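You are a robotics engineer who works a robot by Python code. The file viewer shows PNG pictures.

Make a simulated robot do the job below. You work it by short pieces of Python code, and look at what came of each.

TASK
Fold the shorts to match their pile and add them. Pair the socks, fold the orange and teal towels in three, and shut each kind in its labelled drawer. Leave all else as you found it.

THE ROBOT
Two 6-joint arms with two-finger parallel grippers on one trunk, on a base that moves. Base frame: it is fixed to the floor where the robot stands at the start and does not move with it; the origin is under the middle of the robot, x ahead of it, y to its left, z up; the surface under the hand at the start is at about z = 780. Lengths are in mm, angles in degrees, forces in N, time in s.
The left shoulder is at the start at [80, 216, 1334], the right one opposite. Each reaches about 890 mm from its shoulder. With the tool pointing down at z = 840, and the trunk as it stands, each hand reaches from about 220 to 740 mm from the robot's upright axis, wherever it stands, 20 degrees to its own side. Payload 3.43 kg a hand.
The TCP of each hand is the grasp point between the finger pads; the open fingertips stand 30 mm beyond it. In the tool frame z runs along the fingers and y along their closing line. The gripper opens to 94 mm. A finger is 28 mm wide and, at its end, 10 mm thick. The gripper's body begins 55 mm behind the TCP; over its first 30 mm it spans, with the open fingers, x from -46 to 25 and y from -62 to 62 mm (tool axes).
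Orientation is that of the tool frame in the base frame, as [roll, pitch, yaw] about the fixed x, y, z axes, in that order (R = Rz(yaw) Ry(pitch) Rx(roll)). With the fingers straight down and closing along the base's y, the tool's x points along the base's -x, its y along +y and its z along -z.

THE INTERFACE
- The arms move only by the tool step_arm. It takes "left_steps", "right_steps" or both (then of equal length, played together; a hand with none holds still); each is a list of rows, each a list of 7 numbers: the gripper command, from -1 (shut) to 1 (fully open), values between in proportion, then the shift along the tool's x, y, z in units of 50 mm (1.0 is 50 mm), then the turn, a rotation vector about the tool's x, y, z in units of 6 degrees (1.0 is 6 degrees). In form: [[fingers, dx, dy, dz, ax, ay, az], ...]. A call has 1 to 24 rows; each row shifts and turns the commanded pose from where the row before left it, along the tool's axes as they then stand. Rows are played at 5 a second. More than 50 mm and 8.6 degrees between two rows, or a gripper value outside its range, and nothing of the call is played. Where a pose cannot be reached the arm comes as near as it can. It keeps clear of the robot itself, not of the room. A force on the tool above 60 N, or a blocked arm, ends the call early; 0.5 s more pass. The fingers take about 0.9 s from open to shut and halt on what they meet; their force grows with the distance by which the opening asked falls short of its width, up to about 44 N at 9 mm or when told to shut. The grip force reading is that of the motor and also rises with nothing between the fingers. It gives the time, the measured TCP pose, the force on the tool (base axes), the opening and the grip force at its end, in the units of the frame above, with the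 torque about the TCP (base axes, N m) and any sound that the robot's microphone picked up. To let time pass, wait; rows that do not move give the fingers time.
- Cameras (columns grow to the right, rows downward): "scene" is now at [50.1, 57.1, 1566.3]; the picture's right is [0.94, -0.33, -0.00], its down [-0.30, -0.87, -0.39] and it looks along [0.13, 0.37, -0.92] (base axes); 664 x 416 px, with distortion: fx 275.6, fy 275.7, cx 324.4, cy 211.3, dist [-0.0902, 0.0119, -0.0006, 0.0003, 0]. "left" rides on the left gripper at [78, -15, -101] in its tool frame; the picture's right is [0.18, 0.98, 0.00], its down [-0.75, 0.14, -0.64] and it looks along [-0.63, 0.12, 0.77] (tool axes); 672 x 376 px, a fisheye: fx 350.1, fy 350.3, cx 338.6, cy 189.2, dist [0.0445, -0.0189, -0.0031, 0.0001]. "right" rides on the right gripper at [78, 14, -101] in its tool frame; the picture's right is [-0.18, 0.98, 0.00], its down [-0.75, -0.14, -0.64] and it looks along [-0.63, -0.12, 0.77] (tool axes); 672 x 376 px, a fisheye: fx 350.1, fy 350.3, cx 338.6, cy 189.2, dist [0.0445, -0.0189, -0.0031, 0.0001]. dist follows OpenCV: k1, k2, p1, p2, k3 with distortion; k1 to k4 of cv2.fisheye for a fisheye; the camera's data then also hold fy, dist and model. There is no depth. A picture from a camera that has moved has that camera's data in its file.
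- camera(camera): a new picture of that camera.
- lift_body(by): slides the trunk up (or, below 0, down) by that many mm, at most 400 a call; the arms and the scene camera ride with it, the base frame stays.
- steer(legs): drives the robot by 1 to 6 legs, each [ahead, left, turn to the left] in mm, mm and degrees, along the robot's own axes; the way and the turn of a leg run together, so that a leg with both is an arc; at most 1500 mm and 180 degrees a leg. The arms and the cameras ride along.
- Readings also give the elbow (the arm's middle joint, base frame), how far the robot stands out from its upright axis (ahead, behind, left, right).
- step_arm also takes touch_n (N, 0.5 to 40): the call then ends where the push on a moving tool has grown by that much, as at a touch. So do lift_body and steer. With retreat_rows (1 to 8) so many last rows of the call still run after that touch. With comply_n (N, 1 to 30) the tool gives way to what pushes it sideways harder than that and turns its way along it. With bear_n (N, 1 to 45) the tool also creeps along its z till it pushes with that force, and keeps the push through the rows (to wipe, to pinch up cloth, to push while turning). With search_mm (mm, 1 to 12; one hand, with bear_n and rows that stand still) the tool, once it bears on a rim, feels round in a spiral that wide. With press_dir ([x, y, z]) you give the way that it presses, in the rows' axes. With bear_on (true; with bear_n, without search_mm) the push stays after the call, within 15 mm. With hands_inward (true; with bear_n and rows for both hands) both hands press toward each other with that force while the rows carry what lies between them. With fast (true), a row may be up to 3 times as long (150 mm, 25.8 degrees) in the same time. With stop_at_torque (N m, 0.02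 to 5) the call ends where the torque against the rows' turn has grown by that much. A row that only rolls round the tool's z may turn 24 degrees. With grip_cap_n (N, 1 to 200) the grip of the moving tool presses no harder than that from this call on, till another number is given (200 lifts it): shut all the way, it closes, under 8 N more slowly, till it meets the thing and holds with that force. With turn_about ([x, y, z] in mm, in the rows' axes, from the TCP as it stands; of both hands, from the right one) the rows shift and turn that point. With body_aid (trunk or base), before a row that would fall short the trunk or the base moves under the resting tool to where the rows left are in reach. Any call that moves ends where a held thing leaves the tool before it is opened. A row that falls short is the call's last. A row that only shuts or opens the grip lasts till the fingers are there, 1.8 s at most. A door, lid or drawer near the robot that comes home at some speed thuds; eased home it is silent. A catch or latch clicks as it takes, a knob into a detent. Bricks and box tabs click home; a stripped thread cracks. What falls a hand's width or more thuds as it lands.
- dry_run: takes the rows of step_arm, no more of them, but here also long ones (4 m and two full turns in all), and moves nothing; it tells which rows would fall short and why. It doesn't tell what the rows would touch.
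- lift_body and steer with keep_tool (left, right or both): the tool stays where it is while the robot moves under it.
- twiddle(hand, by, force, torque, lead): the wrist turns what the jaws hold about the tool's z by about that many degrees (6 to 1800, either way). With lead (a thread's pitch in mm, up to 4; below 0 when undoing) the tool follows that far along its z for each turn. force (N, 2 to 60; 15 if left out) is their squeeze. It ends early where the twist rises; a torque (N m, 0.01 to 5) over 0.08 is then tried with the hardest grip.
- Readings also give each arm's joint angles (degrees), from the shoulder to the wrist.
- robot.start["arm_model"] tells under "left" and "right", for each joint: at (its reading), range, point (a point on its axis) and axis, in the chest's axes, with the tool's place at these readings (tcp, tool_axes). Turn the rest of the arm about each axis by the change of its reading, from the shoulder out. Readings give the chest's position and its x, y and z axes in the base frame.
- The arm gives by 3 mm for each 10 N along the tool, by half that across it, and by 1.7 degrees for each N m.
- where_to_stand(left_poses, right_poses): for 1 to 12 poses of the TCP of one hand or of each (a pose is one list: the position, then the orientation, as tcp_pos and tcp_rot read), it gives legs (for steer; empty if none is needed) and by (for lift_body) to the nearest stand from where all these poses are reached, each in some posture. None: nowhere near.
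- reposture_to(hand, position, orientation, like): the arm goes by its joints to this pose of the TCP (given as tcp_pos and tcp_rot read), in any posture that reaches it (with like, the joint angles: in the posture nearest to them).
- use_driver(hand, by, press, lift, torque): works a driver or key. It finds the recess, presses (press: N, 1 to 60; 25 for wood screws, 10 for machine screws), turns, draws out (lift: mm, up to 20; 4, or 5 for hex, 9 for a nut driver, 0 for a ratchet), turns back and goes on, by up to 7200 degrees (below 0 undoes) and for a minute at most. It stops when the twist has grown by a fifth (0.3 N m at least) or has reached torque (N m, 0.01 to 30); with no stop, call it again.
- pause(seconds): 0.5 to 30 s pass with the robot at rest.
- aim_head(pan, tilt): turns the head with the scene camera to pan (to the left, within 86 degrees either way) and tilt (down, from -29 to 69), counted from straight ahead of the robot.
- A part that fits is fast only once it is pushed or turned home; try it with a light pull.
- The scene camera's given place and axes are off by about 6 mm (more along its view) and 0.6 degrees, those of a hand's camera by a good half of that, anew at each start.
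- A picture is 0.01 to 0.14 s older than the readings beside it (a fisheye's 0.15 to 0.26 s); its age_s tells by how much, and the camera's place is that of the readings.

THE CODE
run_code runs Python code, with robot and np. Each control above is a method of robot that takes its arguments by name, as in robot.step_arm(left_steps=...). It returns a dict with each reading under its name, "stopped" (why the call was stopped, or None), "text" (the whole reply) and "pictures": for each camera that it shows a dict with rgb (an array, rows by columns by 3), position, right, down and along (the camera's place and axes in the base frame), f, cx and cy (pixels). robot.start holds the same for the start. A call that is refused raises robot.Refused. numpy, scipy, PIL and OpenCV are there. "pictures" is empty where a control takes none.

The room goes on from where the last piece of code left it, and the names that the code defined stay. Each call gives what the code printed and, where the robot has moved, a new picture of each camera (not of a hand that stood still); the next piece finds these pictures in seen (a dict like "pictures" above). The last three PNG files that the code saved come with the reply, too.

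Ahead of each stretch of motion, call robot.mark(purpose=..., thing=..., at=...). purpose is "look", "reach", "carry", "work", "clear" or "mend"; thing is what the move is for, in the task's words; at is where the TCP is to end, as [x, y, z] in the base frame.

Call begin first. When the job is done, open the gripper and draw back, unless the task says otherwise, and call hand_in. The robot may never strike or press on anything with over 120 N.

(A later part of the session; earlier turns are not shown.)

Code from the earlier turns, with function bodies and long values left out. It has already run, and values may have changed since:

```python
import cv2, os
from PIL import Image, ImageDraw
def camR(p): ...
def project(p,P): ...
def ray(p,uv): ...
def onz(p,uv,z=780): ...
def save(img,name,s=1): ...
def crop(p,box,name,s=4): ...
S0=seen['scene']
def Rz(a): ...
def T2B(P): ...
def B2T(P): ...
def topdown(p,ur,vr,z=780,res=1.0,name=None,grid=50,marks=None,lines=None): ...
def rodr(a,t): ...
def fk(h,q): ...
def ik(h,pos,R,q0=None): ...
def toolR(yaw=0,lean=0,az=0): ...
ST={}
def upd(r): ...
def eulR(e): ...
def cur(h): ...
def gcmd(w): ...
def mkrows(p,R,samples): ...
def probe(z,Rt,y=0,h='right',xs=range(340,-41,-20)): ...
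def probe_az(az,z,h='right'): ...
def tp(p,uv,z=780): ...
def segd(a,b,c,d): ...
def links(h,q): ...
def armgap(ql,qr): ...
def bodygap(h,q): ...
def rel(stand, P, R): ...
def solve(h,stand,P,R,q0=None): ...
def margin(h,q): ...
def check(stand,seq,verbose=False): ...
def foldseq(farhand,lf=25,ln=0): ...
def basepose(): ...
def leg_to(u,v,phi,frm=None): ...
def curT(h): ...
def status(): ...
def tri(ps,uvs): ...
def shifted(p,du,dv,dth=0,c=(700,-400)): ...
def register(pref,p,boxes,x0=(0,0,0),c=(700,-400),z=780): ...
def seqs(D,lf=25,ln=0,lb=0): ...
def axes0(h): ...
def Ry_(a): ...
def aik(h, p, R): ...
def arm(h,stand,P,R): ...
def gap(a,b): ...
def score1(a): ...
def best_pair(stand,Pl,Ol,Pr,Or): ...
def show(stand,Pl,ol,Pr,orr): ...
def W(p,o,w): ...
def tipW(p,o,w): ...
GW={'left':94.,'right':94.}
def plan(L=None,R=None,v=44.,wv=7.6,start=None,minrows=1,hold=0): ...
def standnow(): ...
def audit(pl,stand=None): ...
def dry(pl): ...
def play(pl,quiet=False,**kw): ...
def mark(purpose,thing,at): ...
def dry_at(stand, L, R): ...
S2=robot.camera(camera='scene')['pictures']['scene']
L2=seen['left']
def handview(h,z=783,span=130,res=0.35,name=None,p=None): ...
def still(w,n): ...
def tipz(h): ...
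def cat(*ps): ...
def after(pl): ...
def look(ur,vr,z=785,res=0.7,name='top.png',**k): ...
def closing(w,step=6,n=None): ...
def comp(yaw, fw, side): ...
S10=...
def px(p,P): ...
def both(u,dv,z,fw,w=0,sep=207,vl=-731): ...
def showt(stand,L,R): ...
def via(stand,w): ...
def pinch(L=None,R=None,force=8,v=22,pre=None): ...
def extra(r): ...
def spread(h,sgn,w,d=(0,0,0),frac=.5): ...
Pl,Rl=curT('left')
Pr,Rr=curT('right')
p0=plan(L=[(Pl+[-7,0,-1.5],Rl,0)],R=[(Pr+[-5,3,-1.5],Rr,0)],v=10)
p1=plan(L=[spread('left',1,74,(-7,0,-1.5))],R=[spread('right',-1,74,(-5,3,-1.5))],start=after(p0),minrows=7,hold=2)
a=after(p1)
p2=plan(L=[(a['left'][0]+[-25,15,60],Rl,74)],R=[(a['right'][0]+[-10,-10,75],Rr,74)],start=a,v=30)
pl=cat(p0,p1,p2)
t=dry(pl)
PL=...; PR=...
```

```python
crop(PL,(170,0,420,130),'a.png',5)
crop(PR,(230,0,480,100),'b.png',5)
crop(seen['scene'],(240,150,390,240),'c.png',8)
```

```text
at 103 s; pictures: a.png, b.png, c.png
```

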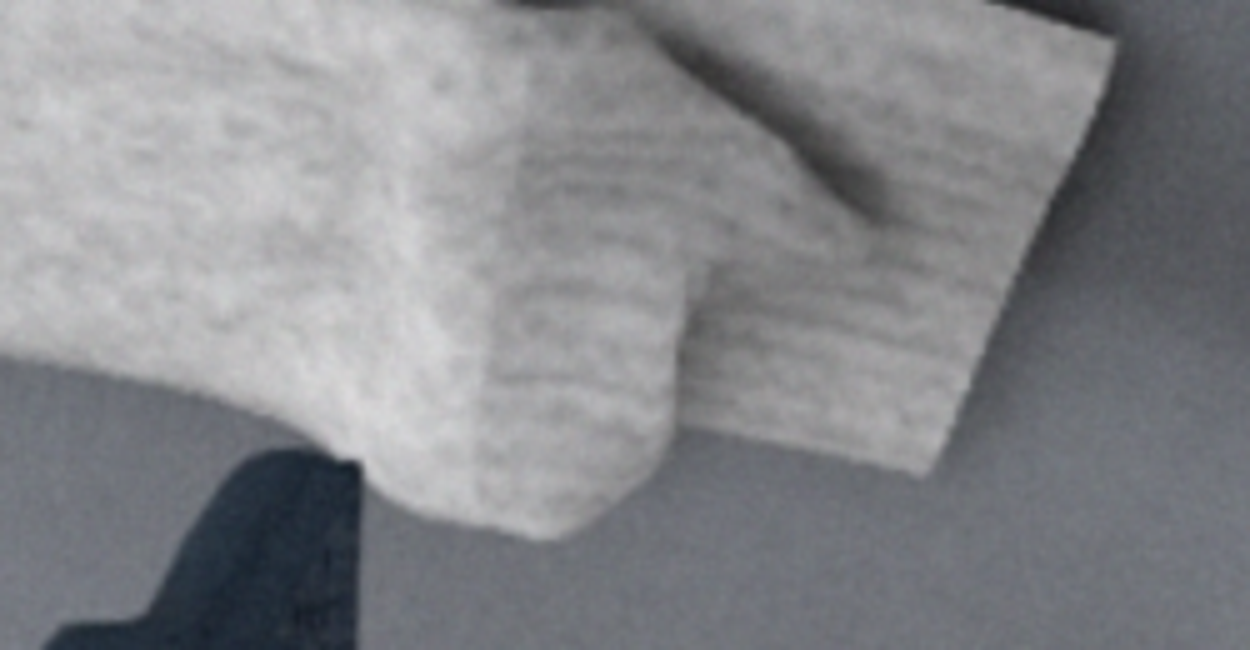

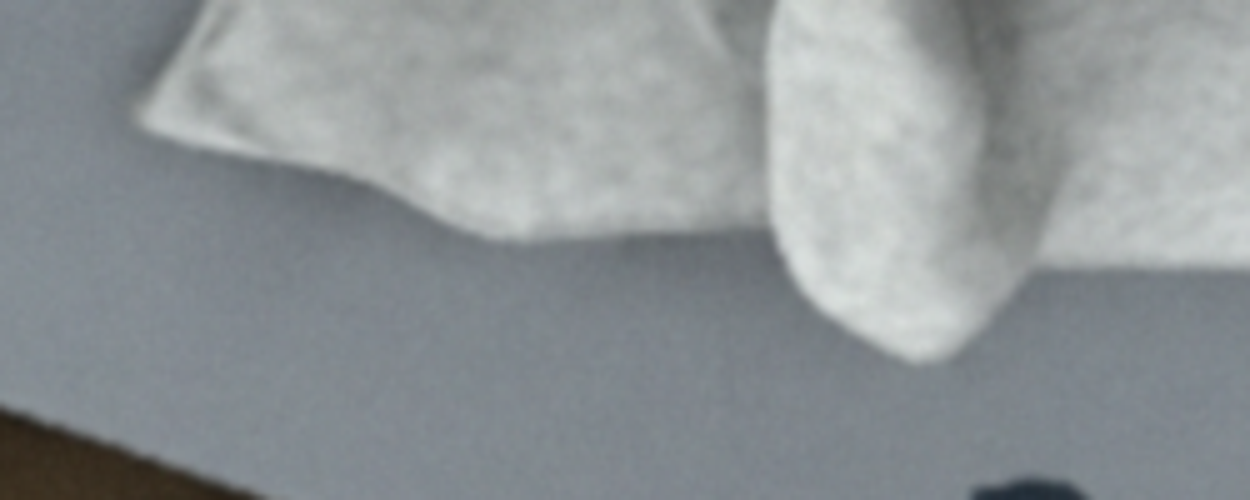

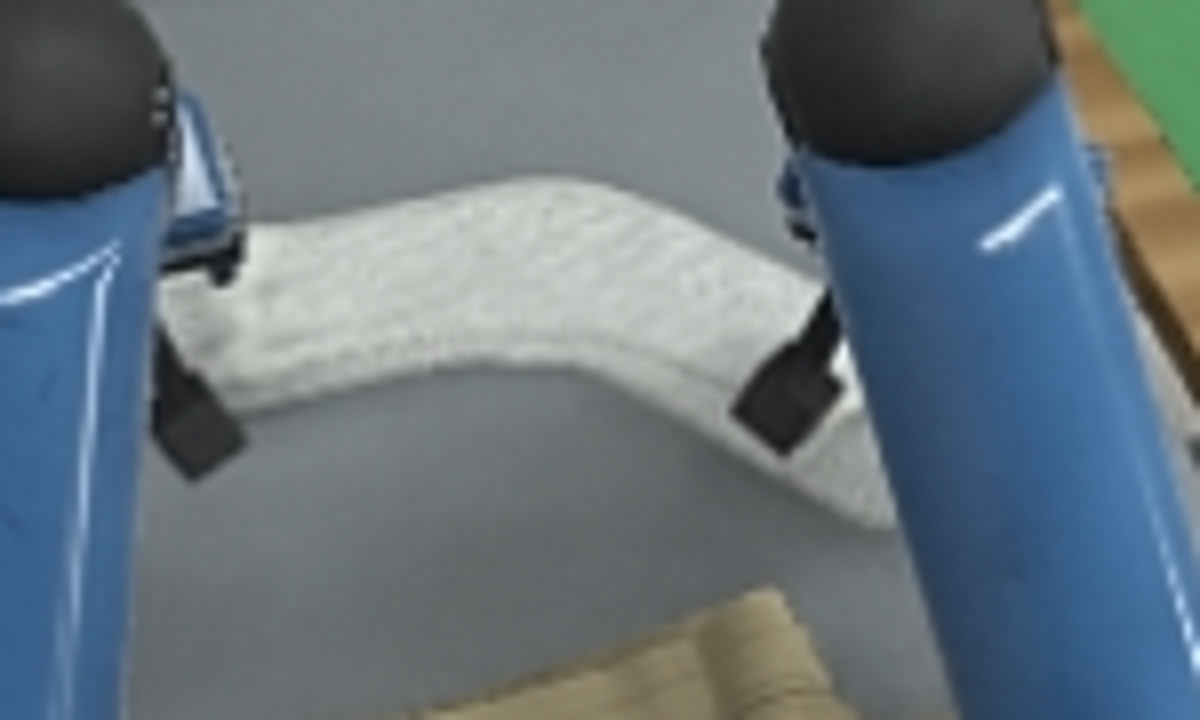

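```python
def frontview(p,vr,zr,u,res=0.6,name='front.png'):
    zs=np.arange(zr[1],zr[0],-res); vs=np.arange(vr[1],vr[0],-res); V,Z=np.meshgrid(vs,zs)
    uv=project(p,T2B(np.stack([np.full(V.size,u),V.ravel(),Z.ravel()],1))).astype(np.float32)
    im=cv2.remap(np.ascontiguousarray(p['rgb']),uv[:,0].reshape(V.shape),uv[:,1].reshape(V.shape),cv2.INTER_CUBIC)
    I=Image.fromarray(im).convert('RGBA'); O=Image.new('RGBA',I.size,(0,0,0,0)); d=ImageDraw.Draw(O)
    for z in np.arange(np.ceil(zr[0]/50)*50,zr[1],50): y=(zr[1]-z)/res; d.line([(0,y),(I.width,y)],fill=(255,255,255,70)); d.text((2,y),str(int(z)),fill=(255,255,0,255))
    for v in np.arange(np.ceil(vr[0]/50)*50,vr[1],50): x=(vr[1]-v)/res; d.line([(x,0),(x,I.height)],fill=(255,255,255,70)); d.text((x+2,2),str(int(v)),fill=(255,255,0,255))
    Image.alpha_composite(I,O).convert('RGB').save(name)
frontview(L2,(-50,550),(500,820),372,name='f1.png')
frontview(S0,(-1120,-520),(500,820),374,name='f2.png')
frontview(S10,(-1120,-520),(500,820),372,name='f3.png')
```

```text
at 103 s; pictures: f1.png, f2.png, f3.png
```

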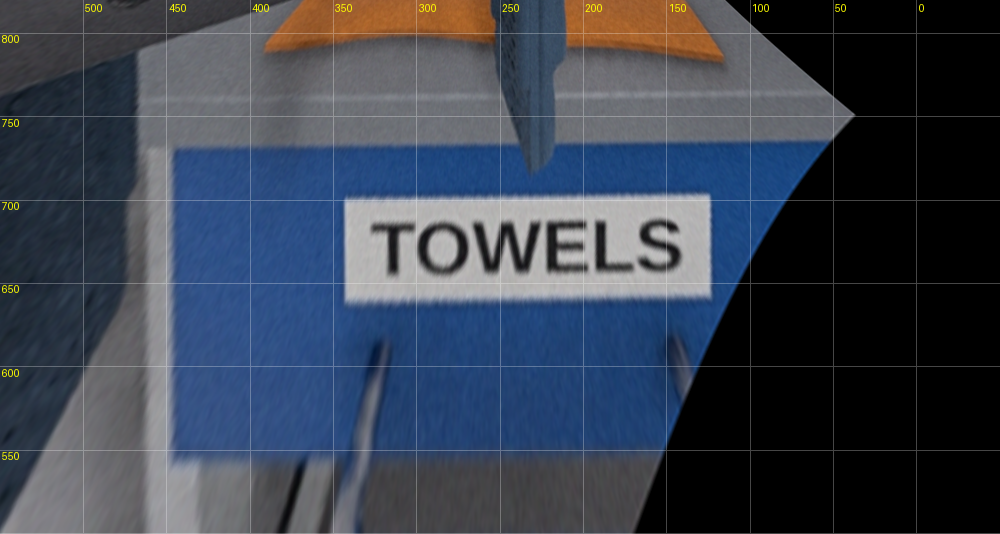

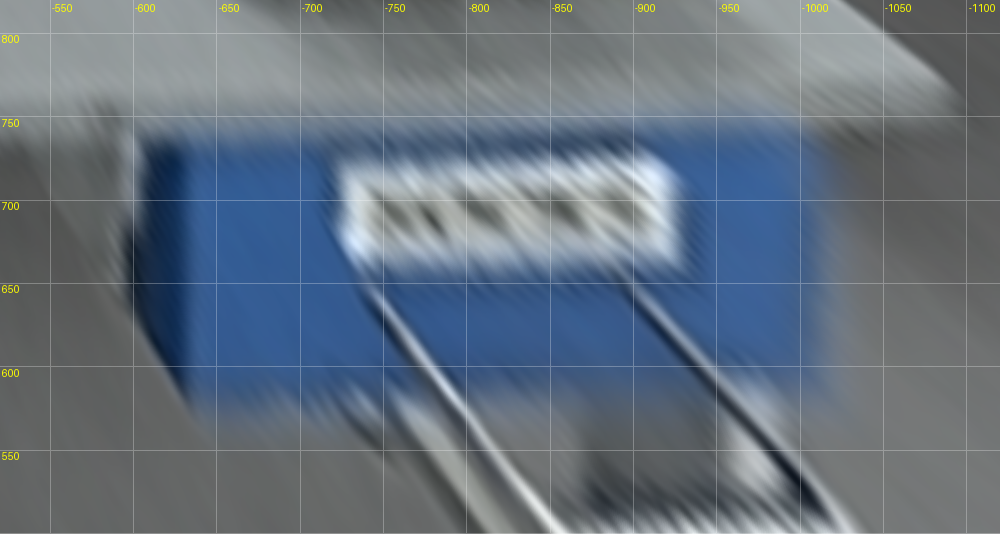

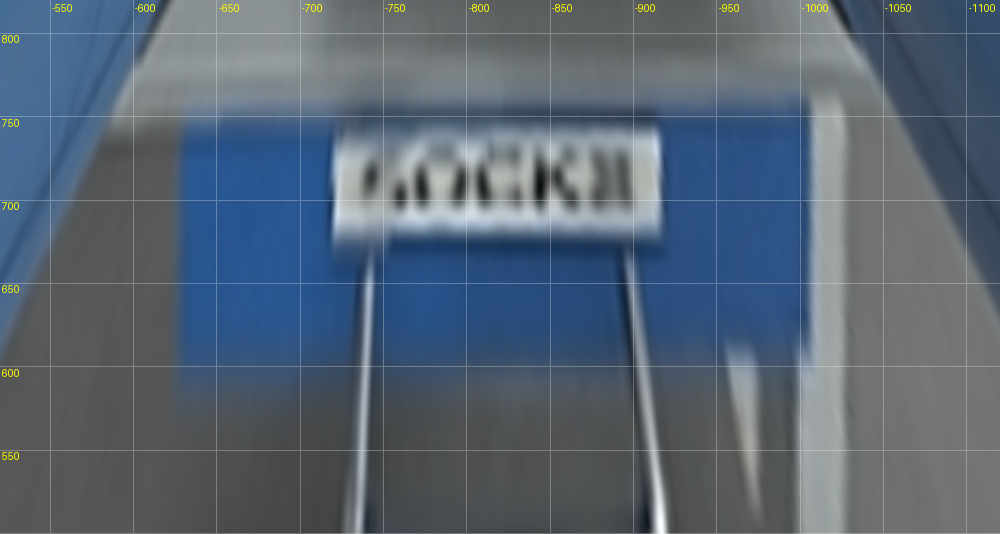

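```python
st=(160,105,8,1240)
wl=tipW([700,395,905],(0,35,0),40); wr=tipW([800,0,905],(20,35,20),40)
showt(st,wl,wr)
pl=plan(L=[via(st,wl)],R=[via(st,wr)])
print(audit(pl),[pl[h][1][-1][0].round() for h in pl]); t=dry(pl); print(t)
if 'every row' in t:
    mark("reach","the teal towel",wr[0])
    r=play(pl,quiet=True)
    mid=(135,-300,-4)
    r=upd(robot.steer(legs=[leg_to(*mid),leg_to(*st[:3],frm=mid)])); extra(r); status(); print(ST['stands out'])
    S15=look((330,1130),(-150,560),z=783,res=0.7)
    crop(S15,(240,130,370,230),'a.png',9)
```

```text
L q[2, 13, 0, 123, 6, -101, -7] over -294 mg 13 body 94 elb 894 | R q[1, 18, 0, 114, 7, -99, -9] over -252 mg 16 body 112 elb 908 | gap 314
(6, {'over': -189, 'mg': 13, 'body': 94, 'elb': 894, 'gap': 163}) [array([ 764., -651.,  930.]), array([  684., -1057.,   930.])]
every row is in reach
t 109.9 base [155.1 113.1   7.8] chest z 1240.6 stopped None
  left [679.8 402.1 930.6] z [ 0.57  0.   -0.82] y [0. 1. 0.] w 40.3 gf 0.1 F [-0.4 -1.2 -1.8] q [2.2, 12.9, 0.0, 123.2, 5.8, -101.6, -7.4]
  right [778.6   1.4 930.2] z [ 0.54  0.19 -0.82] y [-0.34  0.94 -0.01] w 39.9 gf 0.0 F [-0.5 -0.6  0.2] q [0.6, 18.5, 0.0, 114.5, 6.9, -98.6, -9.4]
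[640.0, 390.0, 360.0, 370.0]
at 110 s; pictures: scene, right, left, top.png, a.png
```

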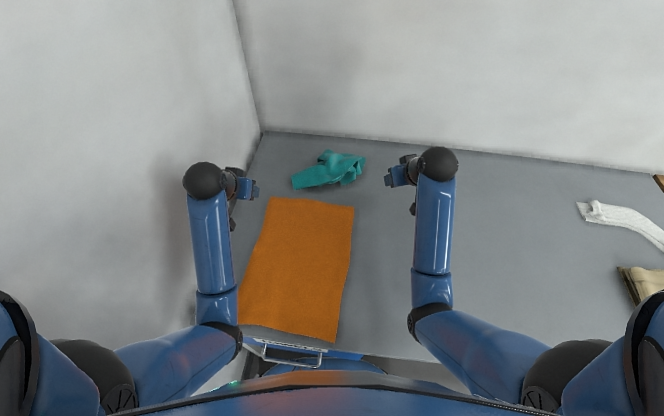

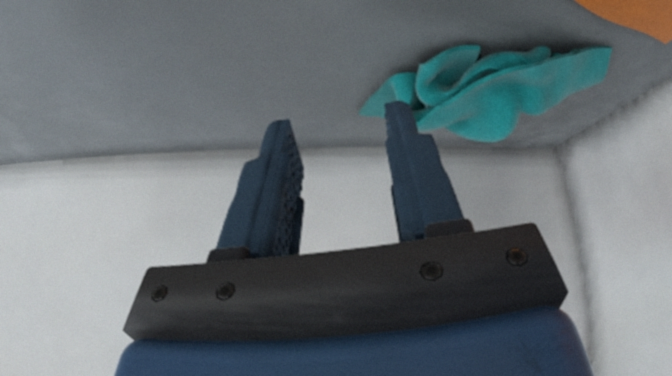

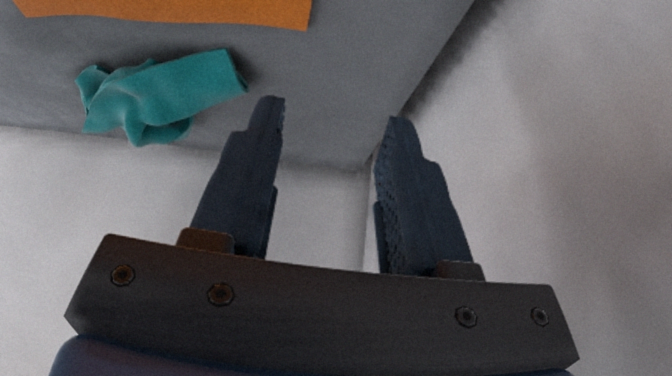

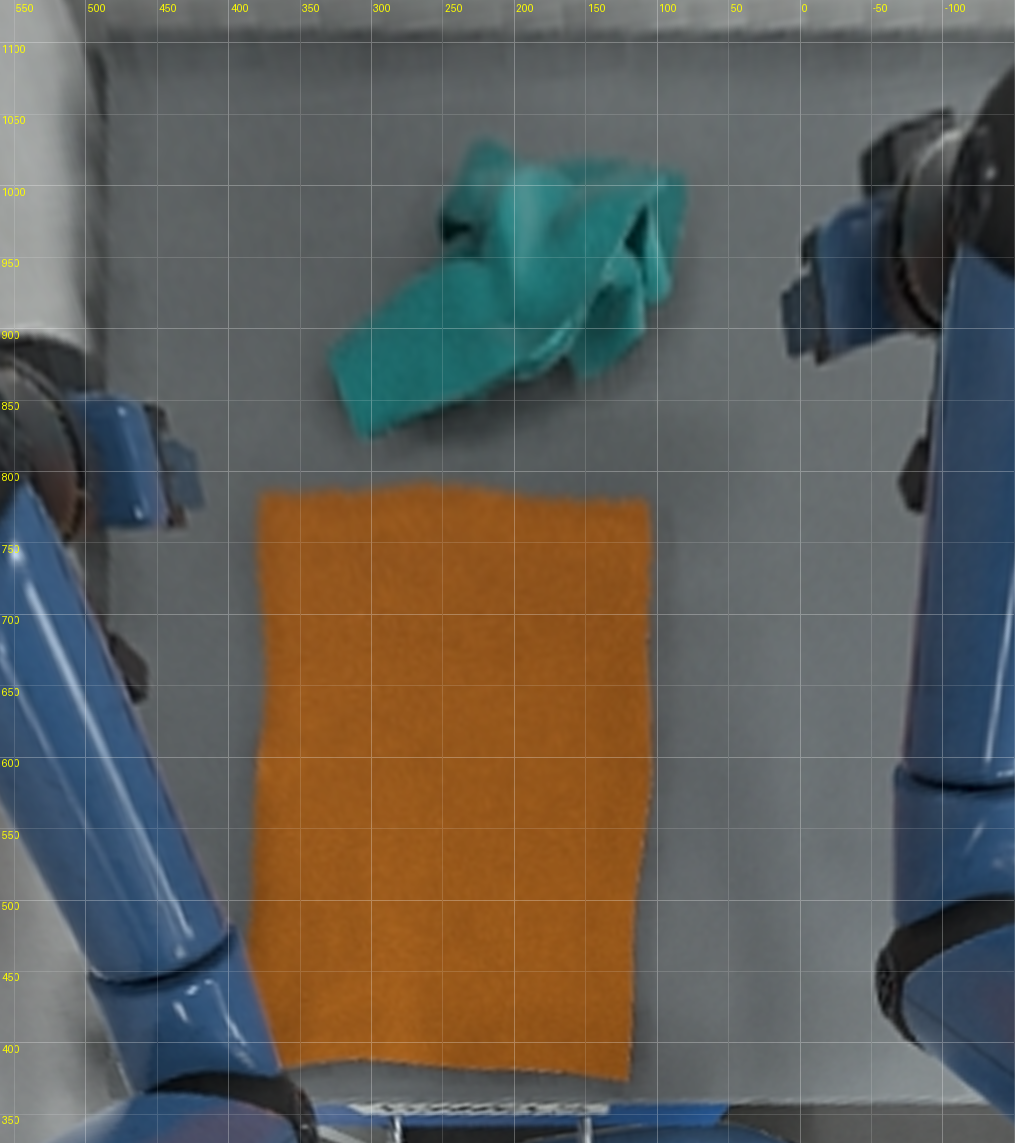

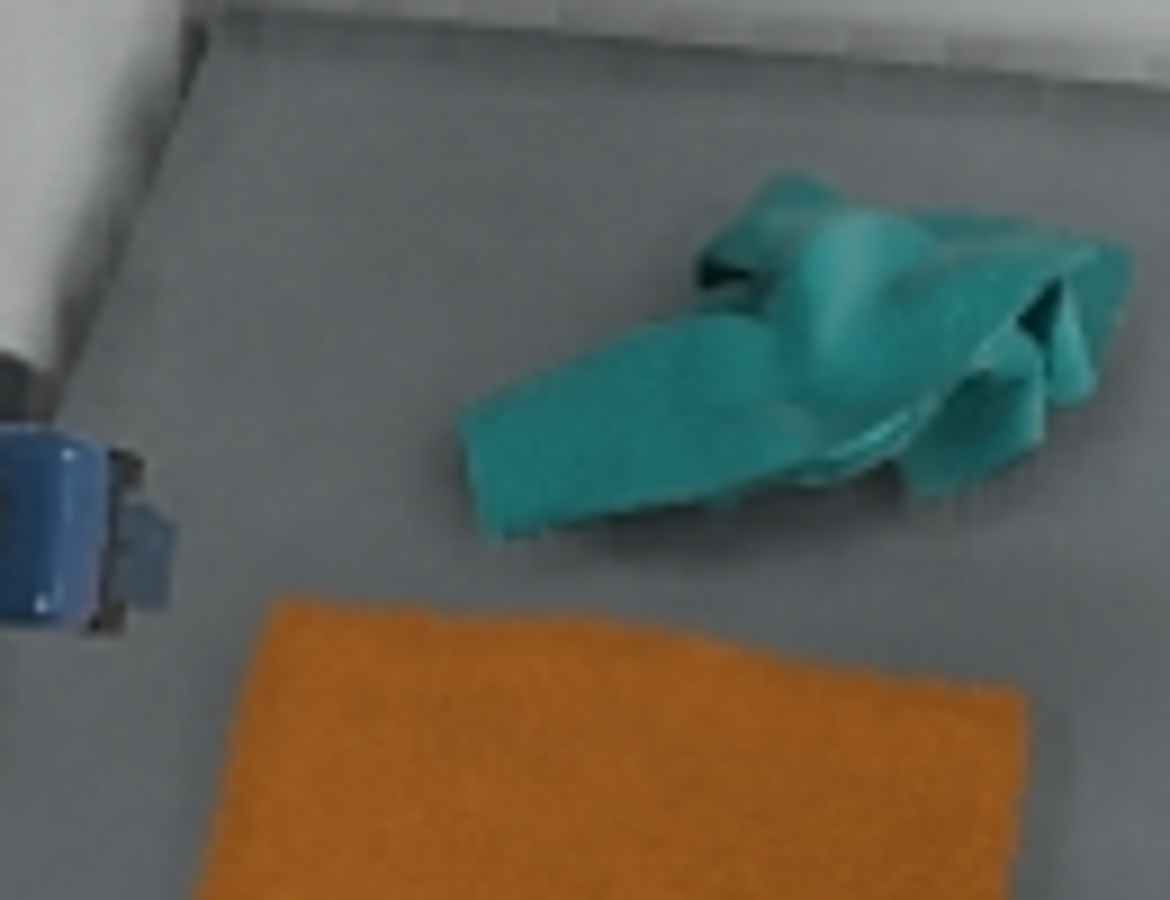

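```python
L15=robot.camera(camera='left')['pictures']['left'];R15=robot.camera(camera='right')['pictures']['right']
def crop2(p,box,name,s=5,rot=False,gain=1.6):
    x0,y0,x1,y1=box; im=np.clip((p['rgb'][y0:y1,x0:x1].astype(float)-15)*gain,0,255).astype(np.uint8)
    im=cv2.resize(im,None,fx=s,fy=s,interpolation=cv2.INTER_LANCZOS4)
    I=Image.fromarray(im[::-1,::-1].copy() if rot else im); d=ImageDraw.Draw(I)
    for x in range((x0//20+1)*20,x1,20):
        X=(x-x0+.5)*s; X=I.width-X if rot else X; d.line([(X,0),(X,8)],fill=(255,255,0)); d.text((X+2,8),str(x),fill=(255,255,0))
    for y in range((y0//20+1)*20,y1,20):
        Y=(y-y0+.5)*s; Y=I.height-Y if rot else Y; d.line([(0,Y),(8,Y)],fill=(255,255,0)); d.text((10,Y-5),str(y),fill=(255,255,0))
    I.save(name)
crop2(L15,(60,35,265,160),'a.png',7,True)
crop2(R15,(345,30,625,155),'b.png',5,True)
crop2(S2,(240,135,330,190),'c.png',14)
```

```text
at 110 s; pictures: a.png, b.png, c.png
```

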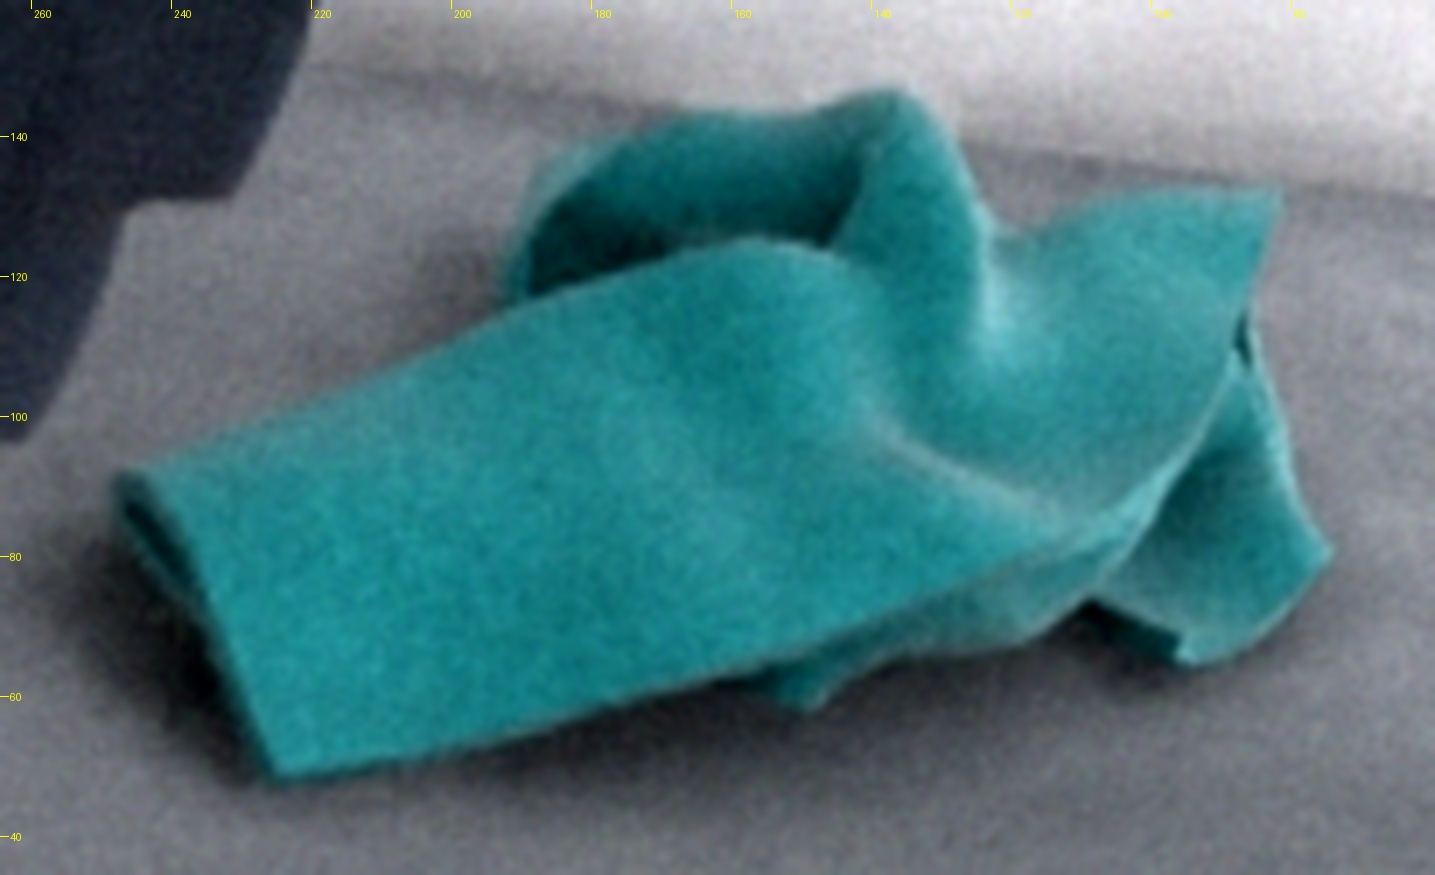

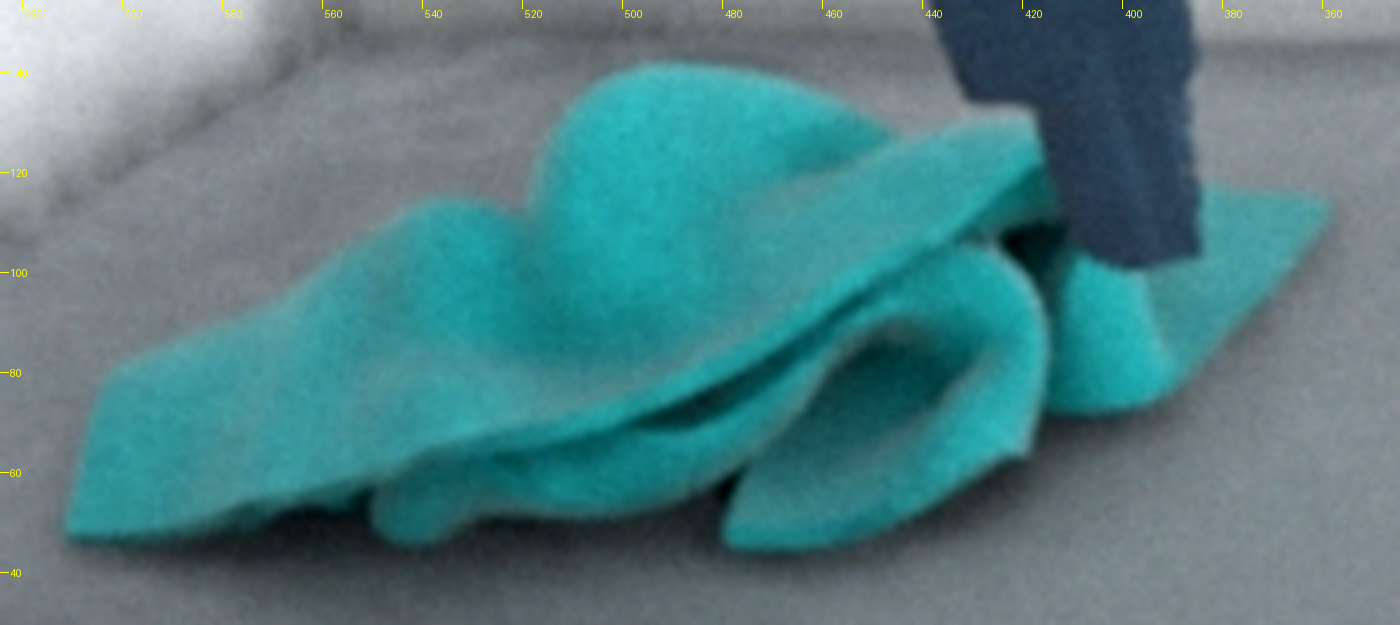

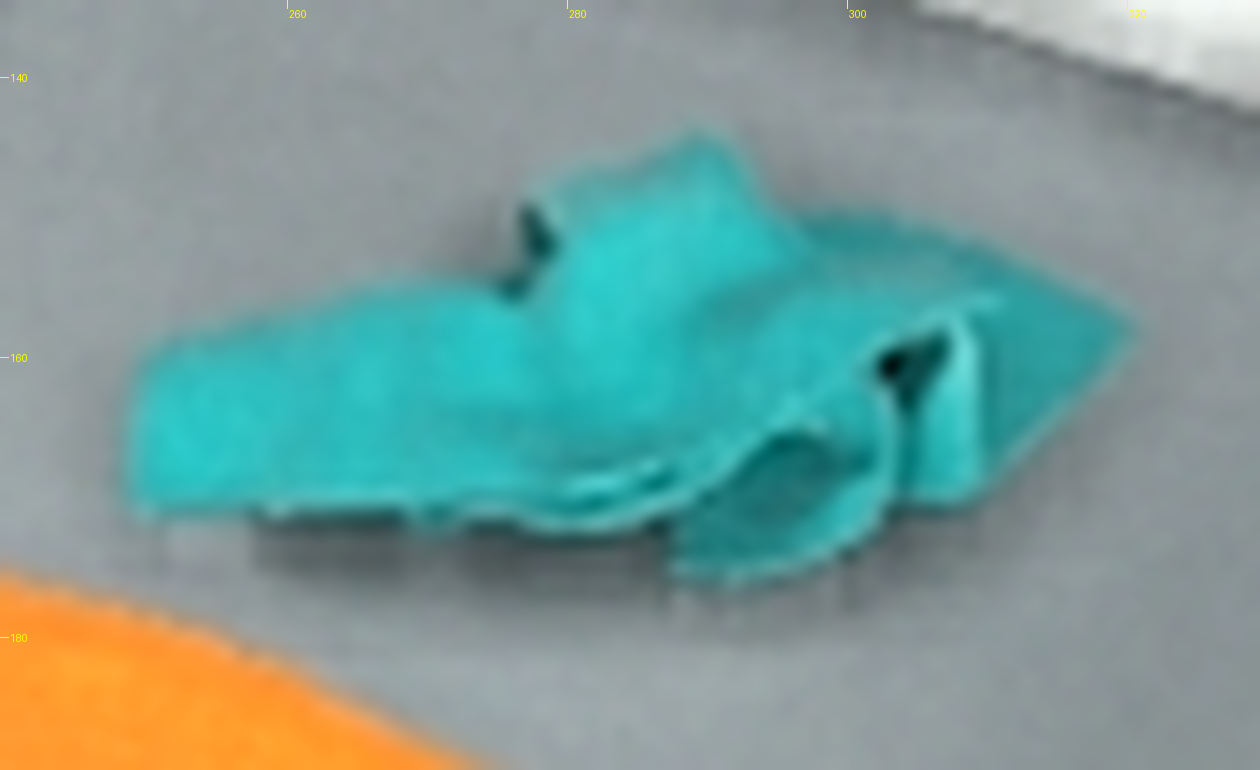

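```python
def s15(x,y): return np.array([240+x/9-.5,130+y/9-.5])
print('A',tri([L15,R15,S15],[np.array((225,49)),np.array((611.5,47)),s15(492,540)]))
print('A2',tri([L15,R15,S15],[np.array((247,91)),np.array((603,79)),s15(462,412)]))
print('B',tri([L15,S15],[np.array((81.5,132.5)),s15(1098,250)]))
print('C',tri([R15,S15],[np.array((358,114)),s15(1135,245)]),tp(R15,[(358,114)],783).round())
x=register(S15,S2,[(360,800,80,420)],x0=(0,-10,0),c=(700,250));print(x)
S2c=shifted(S2,*x,c=(700,250))
print('B2',tri([L15,S15,S2c],[np.array((81.5,132.5)),s15(1098,250),np.array((311.2,155.6))]))
print('lobe',tri([L15,R15],[np.array((97,65)),np.array((480,45))]),tri([L15,R15],[np.array((74,81)),np.array((419,63))]))
```

```text
A (array([817.71640334, 305.17490852, 785.95922793]), [array([0.1, 3.7]), array([-0.4, -1.5]), array([-0.1,  0.6])])
A2 (array([859.10115444, 324.97508764, 802.20047899]), [array([-0.4,  2.5]), array([-2. ,  2.1]), array([-0.5,  1.6])])
B (array([947.29793703,  95.14147521, 834.26264177]), [array([0.9, 1.6]), array([0.3, 0.7])])
C (array([1004.63371277,   81.21717438,  784.4686567 ]), [array([-1.7,  2. ]), array([-0.6,  0.6])]) [[1002.   83.  783.]]
(np.float64(0.20067907018149783), np.float64(-10.651456428417678), np.float64(-0.3805060918763233))
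B2 (array([951.72269101,  93.30974786, 833.01829604]), [array([1.7, 1.9]), array([0.9, 0.1]), array([-0.4,  0.6])])
lobe (array([852.714234  , 152.94620956, 790.09264094]), [array([0.1, 2.1]), array([-0.1, -2.6])]) (array([880.948191  , 105.31691953, 795.27963563]), [array([0.1, 1.6]), array([-0.1, -2.2])])
at 110 s; pictures: none, as the robot has not moved
```

```python
oR=toolR(145,55,55); oL=toolR(22,12,22)
wl=tipW([822,284,822],oL,36); wr=tipW(np.array([950,108,836])-oR[:,2]*np.array([55,55,30]),oR,36)
showt(standnow(),tipW([832,280,784],oL,36),tipW([955,118,828],oR,36))
pl=plan(L=[wl],R=[wr]); print(audit(pl)); t=dry(pl); print(t)
if 'every row' in t:
    mark("reach","the teal towel",wl[0])
    r=play(pl); print(tipz('left'),tipz('right'))
    L16=handview('left',790,span=130);R16=robot.camera(camera='right')['pictures']['right']
    crop2(R16,(150,0,560,220),'b.png',3.5,False,1.4); crop2(L16,(120,0,500,220),'a.png',3.5,False,1.4)
```

```text
L q[-15, 41, 0, 59, -6, -90, 29] over -55 mg 25 body 152 elb 993 | R q[3, 41, 0, 51, 47, -59, -153] over -37 mg 19 body 195 elb 990 | gap 125
(17, {'over': -77, 'mg': 12, 'body': 96, 'elb': 896, 'gap': 162})
every row is in reach
t 113.8 base [155.  113.    7.8] chest z 1240.6 stopped None
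  left [816.4 281.7 851.5] z [ 0.19  0.08 -0.98] y [-0.38  0.93  0.  ] w 37.3 gf 0.1 F [ 0.1 -0.2 -0.9] q [-15.1, 40.7, 0.0, 67.2, -6.0, -97.6, 28.0]
  right [910.5  51.3 870.9] z [ 0.47  0.67 -0.57] y [-0.33 -0.47 -0.82] w 36.9 gf 0.1 F [1.1 0.6 0.2] q [7.7, 33.8, 0.0, 67.9, 45.8, -69.7, -148.6]
[822.  284.1 822.1] [924.6  71.5 853.8]
at 114 s; pictures: scene, right, left, left_top.png, b.png, a.png
```

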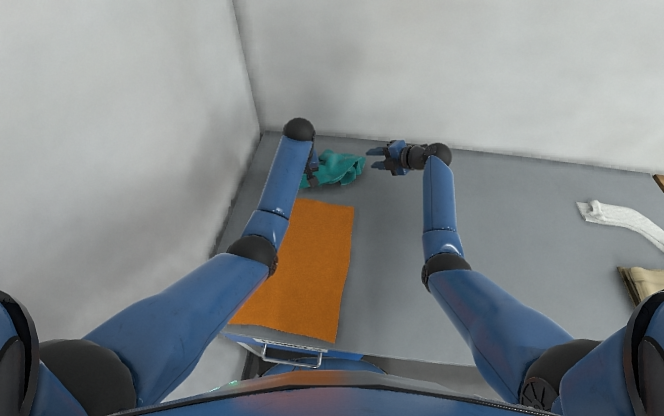

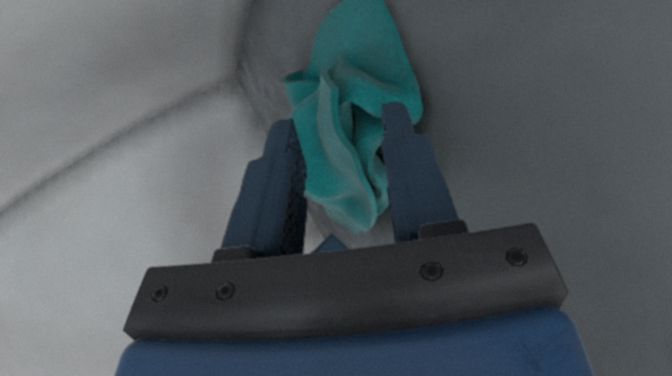

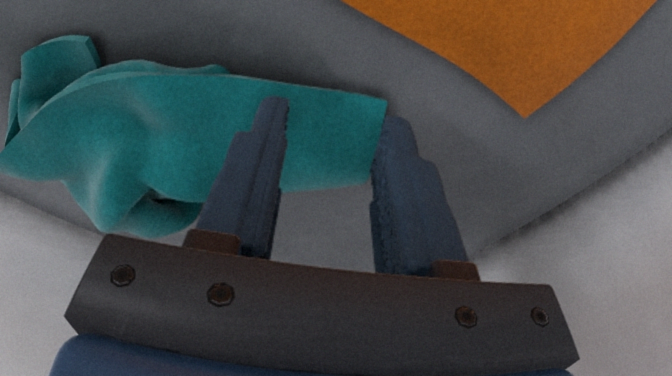

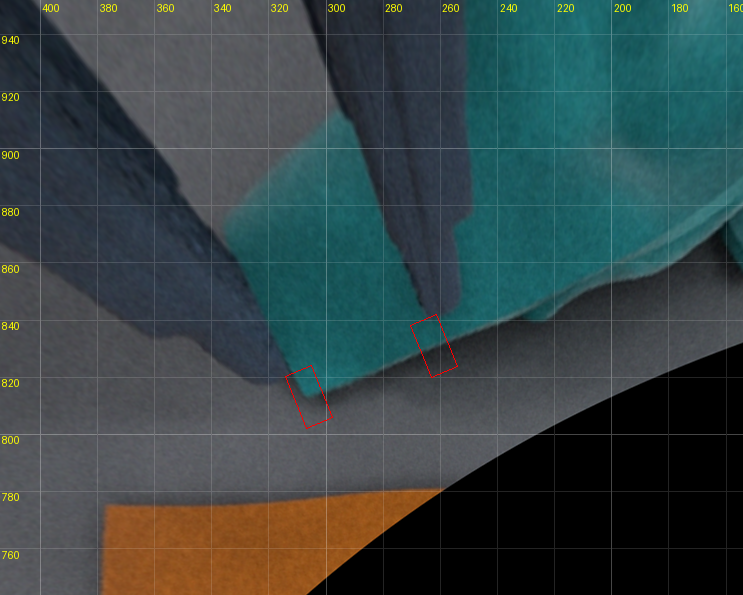

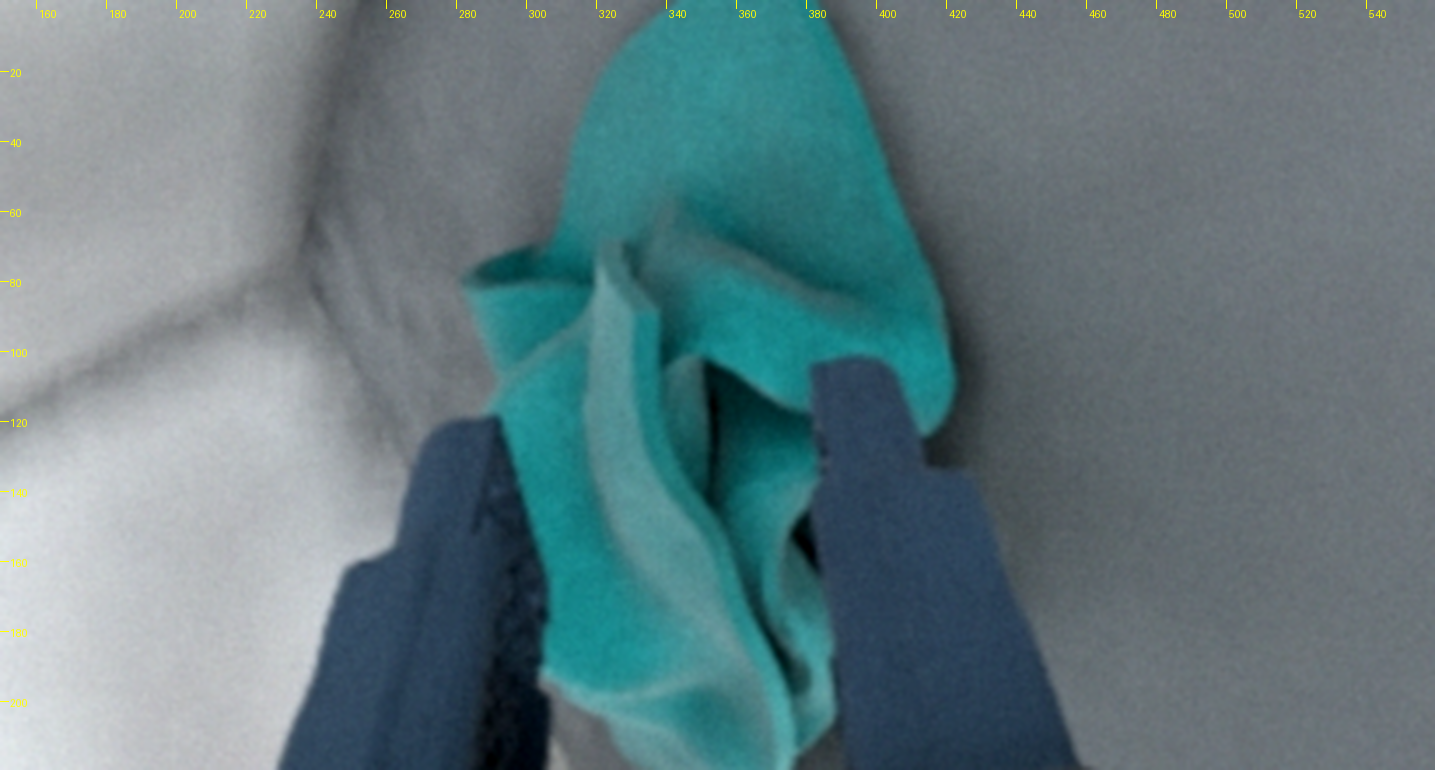

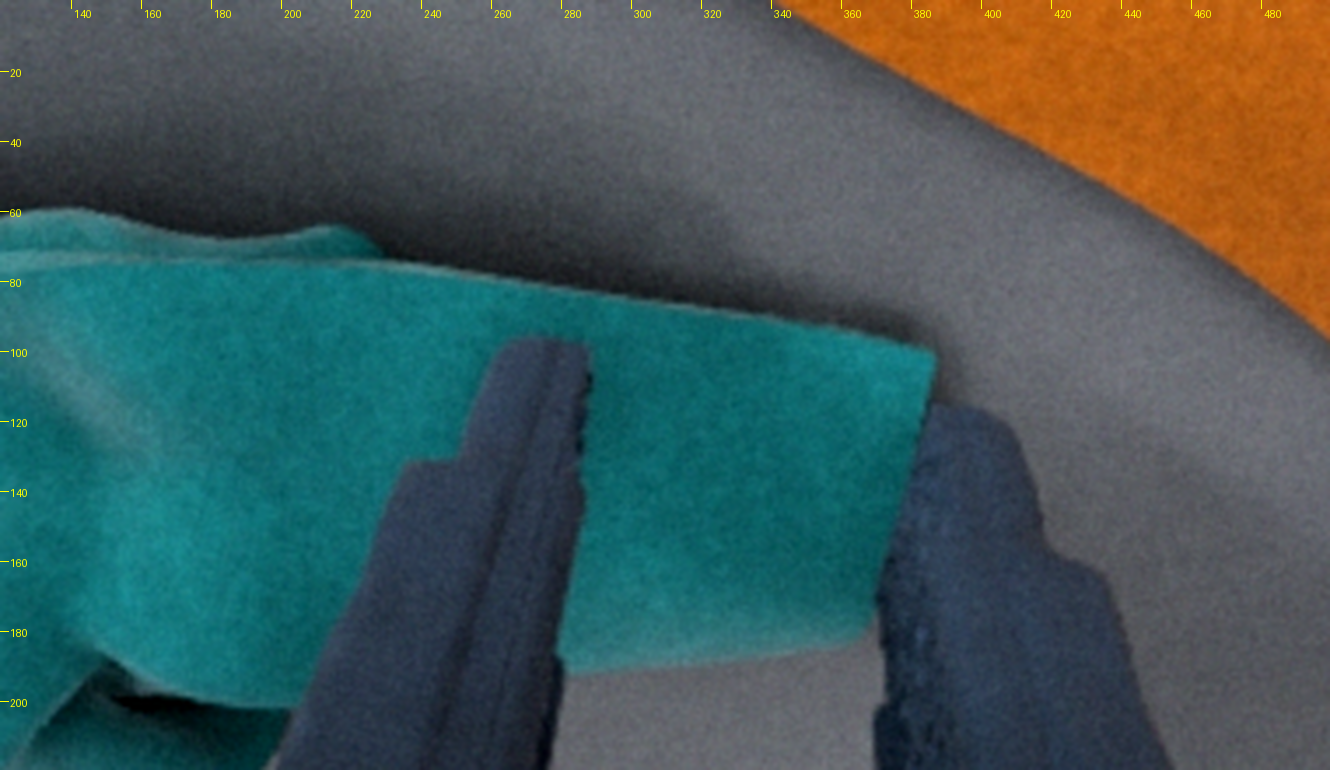

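```python
for c in [(323,69),(336,88)]:
    print(c,tri([L15,S15,R16],[np.array((81.5,132.5)),s15(1098,250),np.array(c)]))
print('A',tri([L15,R15,L16],[np.array((225,49)),np.array((611.5,47)),np.array((387,100))]))
print('arch',tri([R15,R16],[np.array((428,106)),np.array((350,102))]),'tube',tri([R15,R16],[np.array((410,72)),np.array((415,123))]))
def overlay(p,pts,box,name,s=4,gain=1.4):
    crop2(p,box,name,s,False,gain); I=Image.open(name); d=ImageDraw.Draw(I)
    for P in pts:
        q=project(p,T2B(np.array(P,float).reshape(-1,3))); q=[((a-box[0]+.5)*s,(b-box[1]+.5)*s) for a,b in q]
        if len(q)==1: d.ellipse([q[0][0]-4,q[0][1]-4,q[0][0]+4,q[0][1]+4],outline=(255,0,0))
        else: d.line(q,fill=(255,0,0))
    I.save(name)
def fingers(tip,R,w):
    out=[]
    for s in(1,-1):
        out.append([np.array(tip)+R[:,1]*s*w/2+R[:,0]*a-R[:,2]*b for a,b in((13,30),(8,0),(-8,0),(-13,30))])
    return out
T=[954,113,832]
overlay(R16,fingers(T,oR,30),(250,20,450,200),'b.png',5)
overlay(R15,fingers(T,oR,30),(345,30,525,155),'a.png',6)
overlay(L15,fingers(T,oR,30),(40,55,160,160),'c.png',7)
```

```text
(323, 69) (array([955.18510651,  92.77133377, 831.72004848]), [array([2.9, 2. ]), array([ 1. , -0.3]), array([7.5, 5. ])])
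(336, 88) (array([947.96752627,  94.56066984, 833.17374985]), [array([1.1, 1. ]), array([0.4, 0.8]), array([-2.3,  0.3])])
A (array([815.77420127, 306.66381804, 786.15732692]), [array([1.4, 2.7]), array([ 1.6, -2.1]), array([-4.5, -1.3])])
arch (array([942.16339094, 139.49256803, 804.47148281]), [array([-0. , -0.1]), array([-0.1,  0.1])]) tube (array([910.48563382, 110.38978613, 786.51393035]), [array([ 0., -0.]), array([-0.1,  0. ])])
at 114 s; pictures: b.png, a.png, c.png
```

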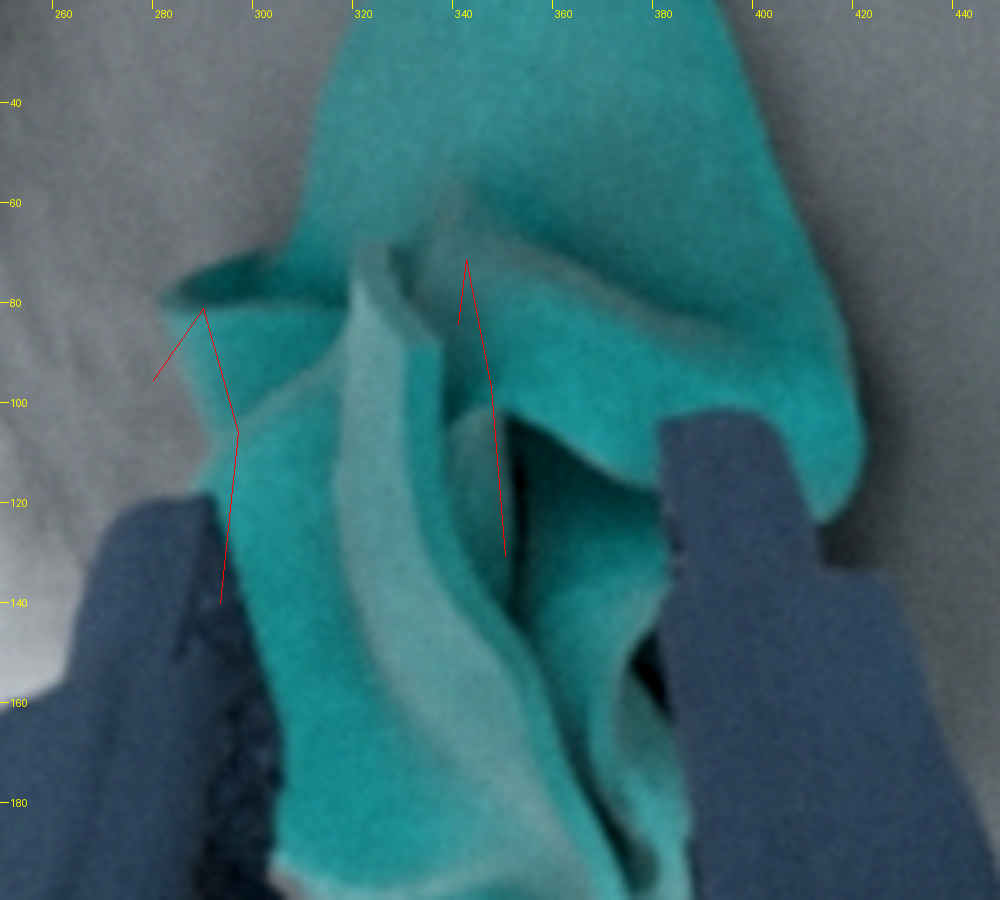

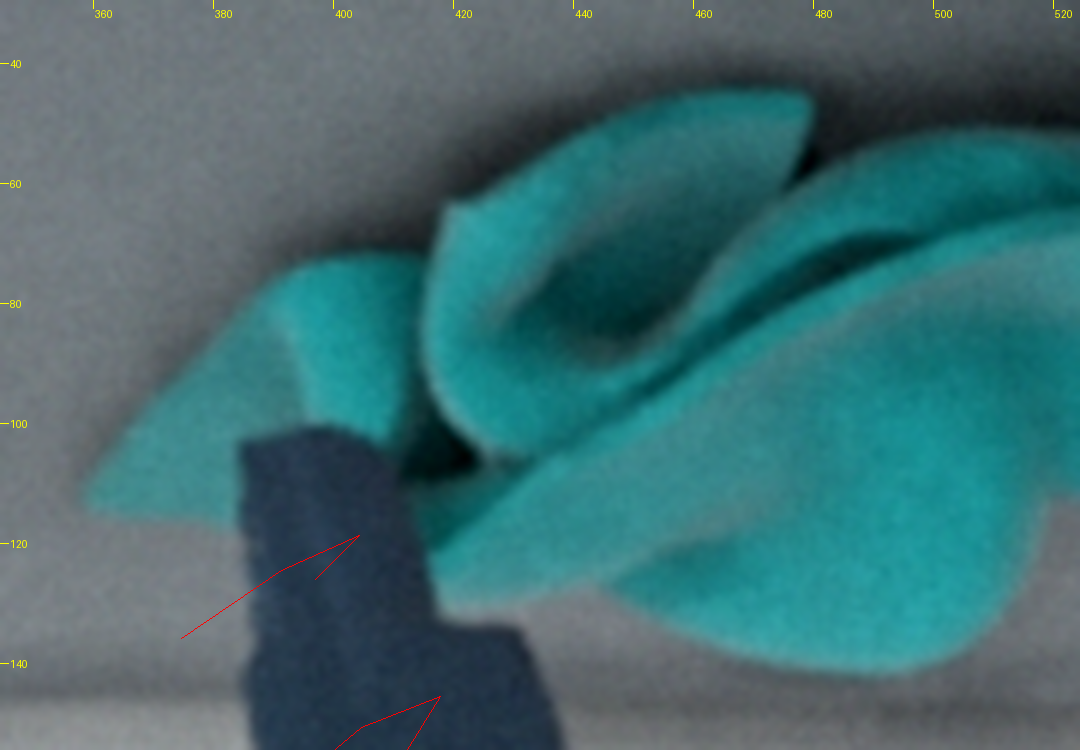

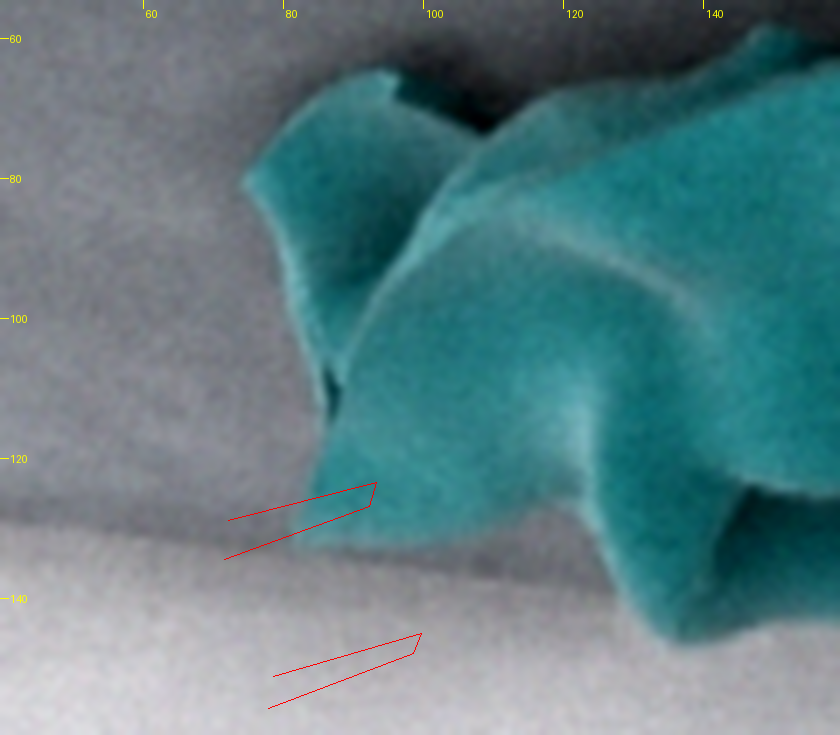

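```python
mark("reach","the teal towel",[938,96,842])
pl=plan(L=[tipW([836,282,790],oL,36)],R=[tipW([952.5,116,825],oR,32)],v=16)
print(audit(pl)); t=dry(pl); print(t)
def shut(h,w0,n=3): return [[gcmd(x),0,0,0.002,0,0,0] for x in np.linspace(w0,0,n+1)[1:]]+[[-1,0,0,0,0,0,0]]
def shift_close(w,dy,n=None):
    rows=closing(w,n=n); k=len(rows)-1
    for r_ in rows[:k]: r_[2]=dy/50/k
    return rows
if 'every row' in t:
    r=upd(robot.step_arm(left_steps=pl['left'][0]+still(36,3),right_steps=pl['right'][0]+shut('right',32,2))); extra(r); GW.update(left=36,right=0)
    mark("work","the teal towel",[832,275,812])
    r=upd(robot.step_arm(left_steps=still(36,3)+shift_close(36,-8),bear_n=8)); extra(r); GW.update(left=0)
    status(); print(tipz('left'),tipz('right'))
    crop2(robot.camera(camera='right')['pictures']['right'],(200,0,480,220),'b.png',3.5,False,1.4); crop2(robot.camera(camera='left')['pictures']['left'],(180,0,480,220),'a.png',3.5,False,1.4)
```

```text
(5, {'over': -38, 'mg': 18, 'body': 151, 'elb': 962, 'gap': 125})
every row is in reach
t 119.3 base [155.  113.    7.8] chest z 1240.6 stopped None
  left [835.7 273.6 814.9] z [ 0.21  0.08 -0.97] y [-0.38  0.93 -0.01] w 6.9 gf 27.7 F [-1.7  0.7  6.7] q [-15.7, 43.3, 0.0, 55.5, -6.0, -87.5, 29.7]
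  right [937.1  96.4 841.5] z [ 0.47  0.67 -0.58] y [-0.33 -0.47 -0.82] w 2.5 gf 43.8 F [-1.1  1.4  0.8] q [3.2, 40.2, 0.0, 51.3, 46.9, -59.7, -153.2]
[842.  276.  785.7] [951.2 116.5 824.2]
at 119 s; pictures: scene, right, left, b.png, a.png
```

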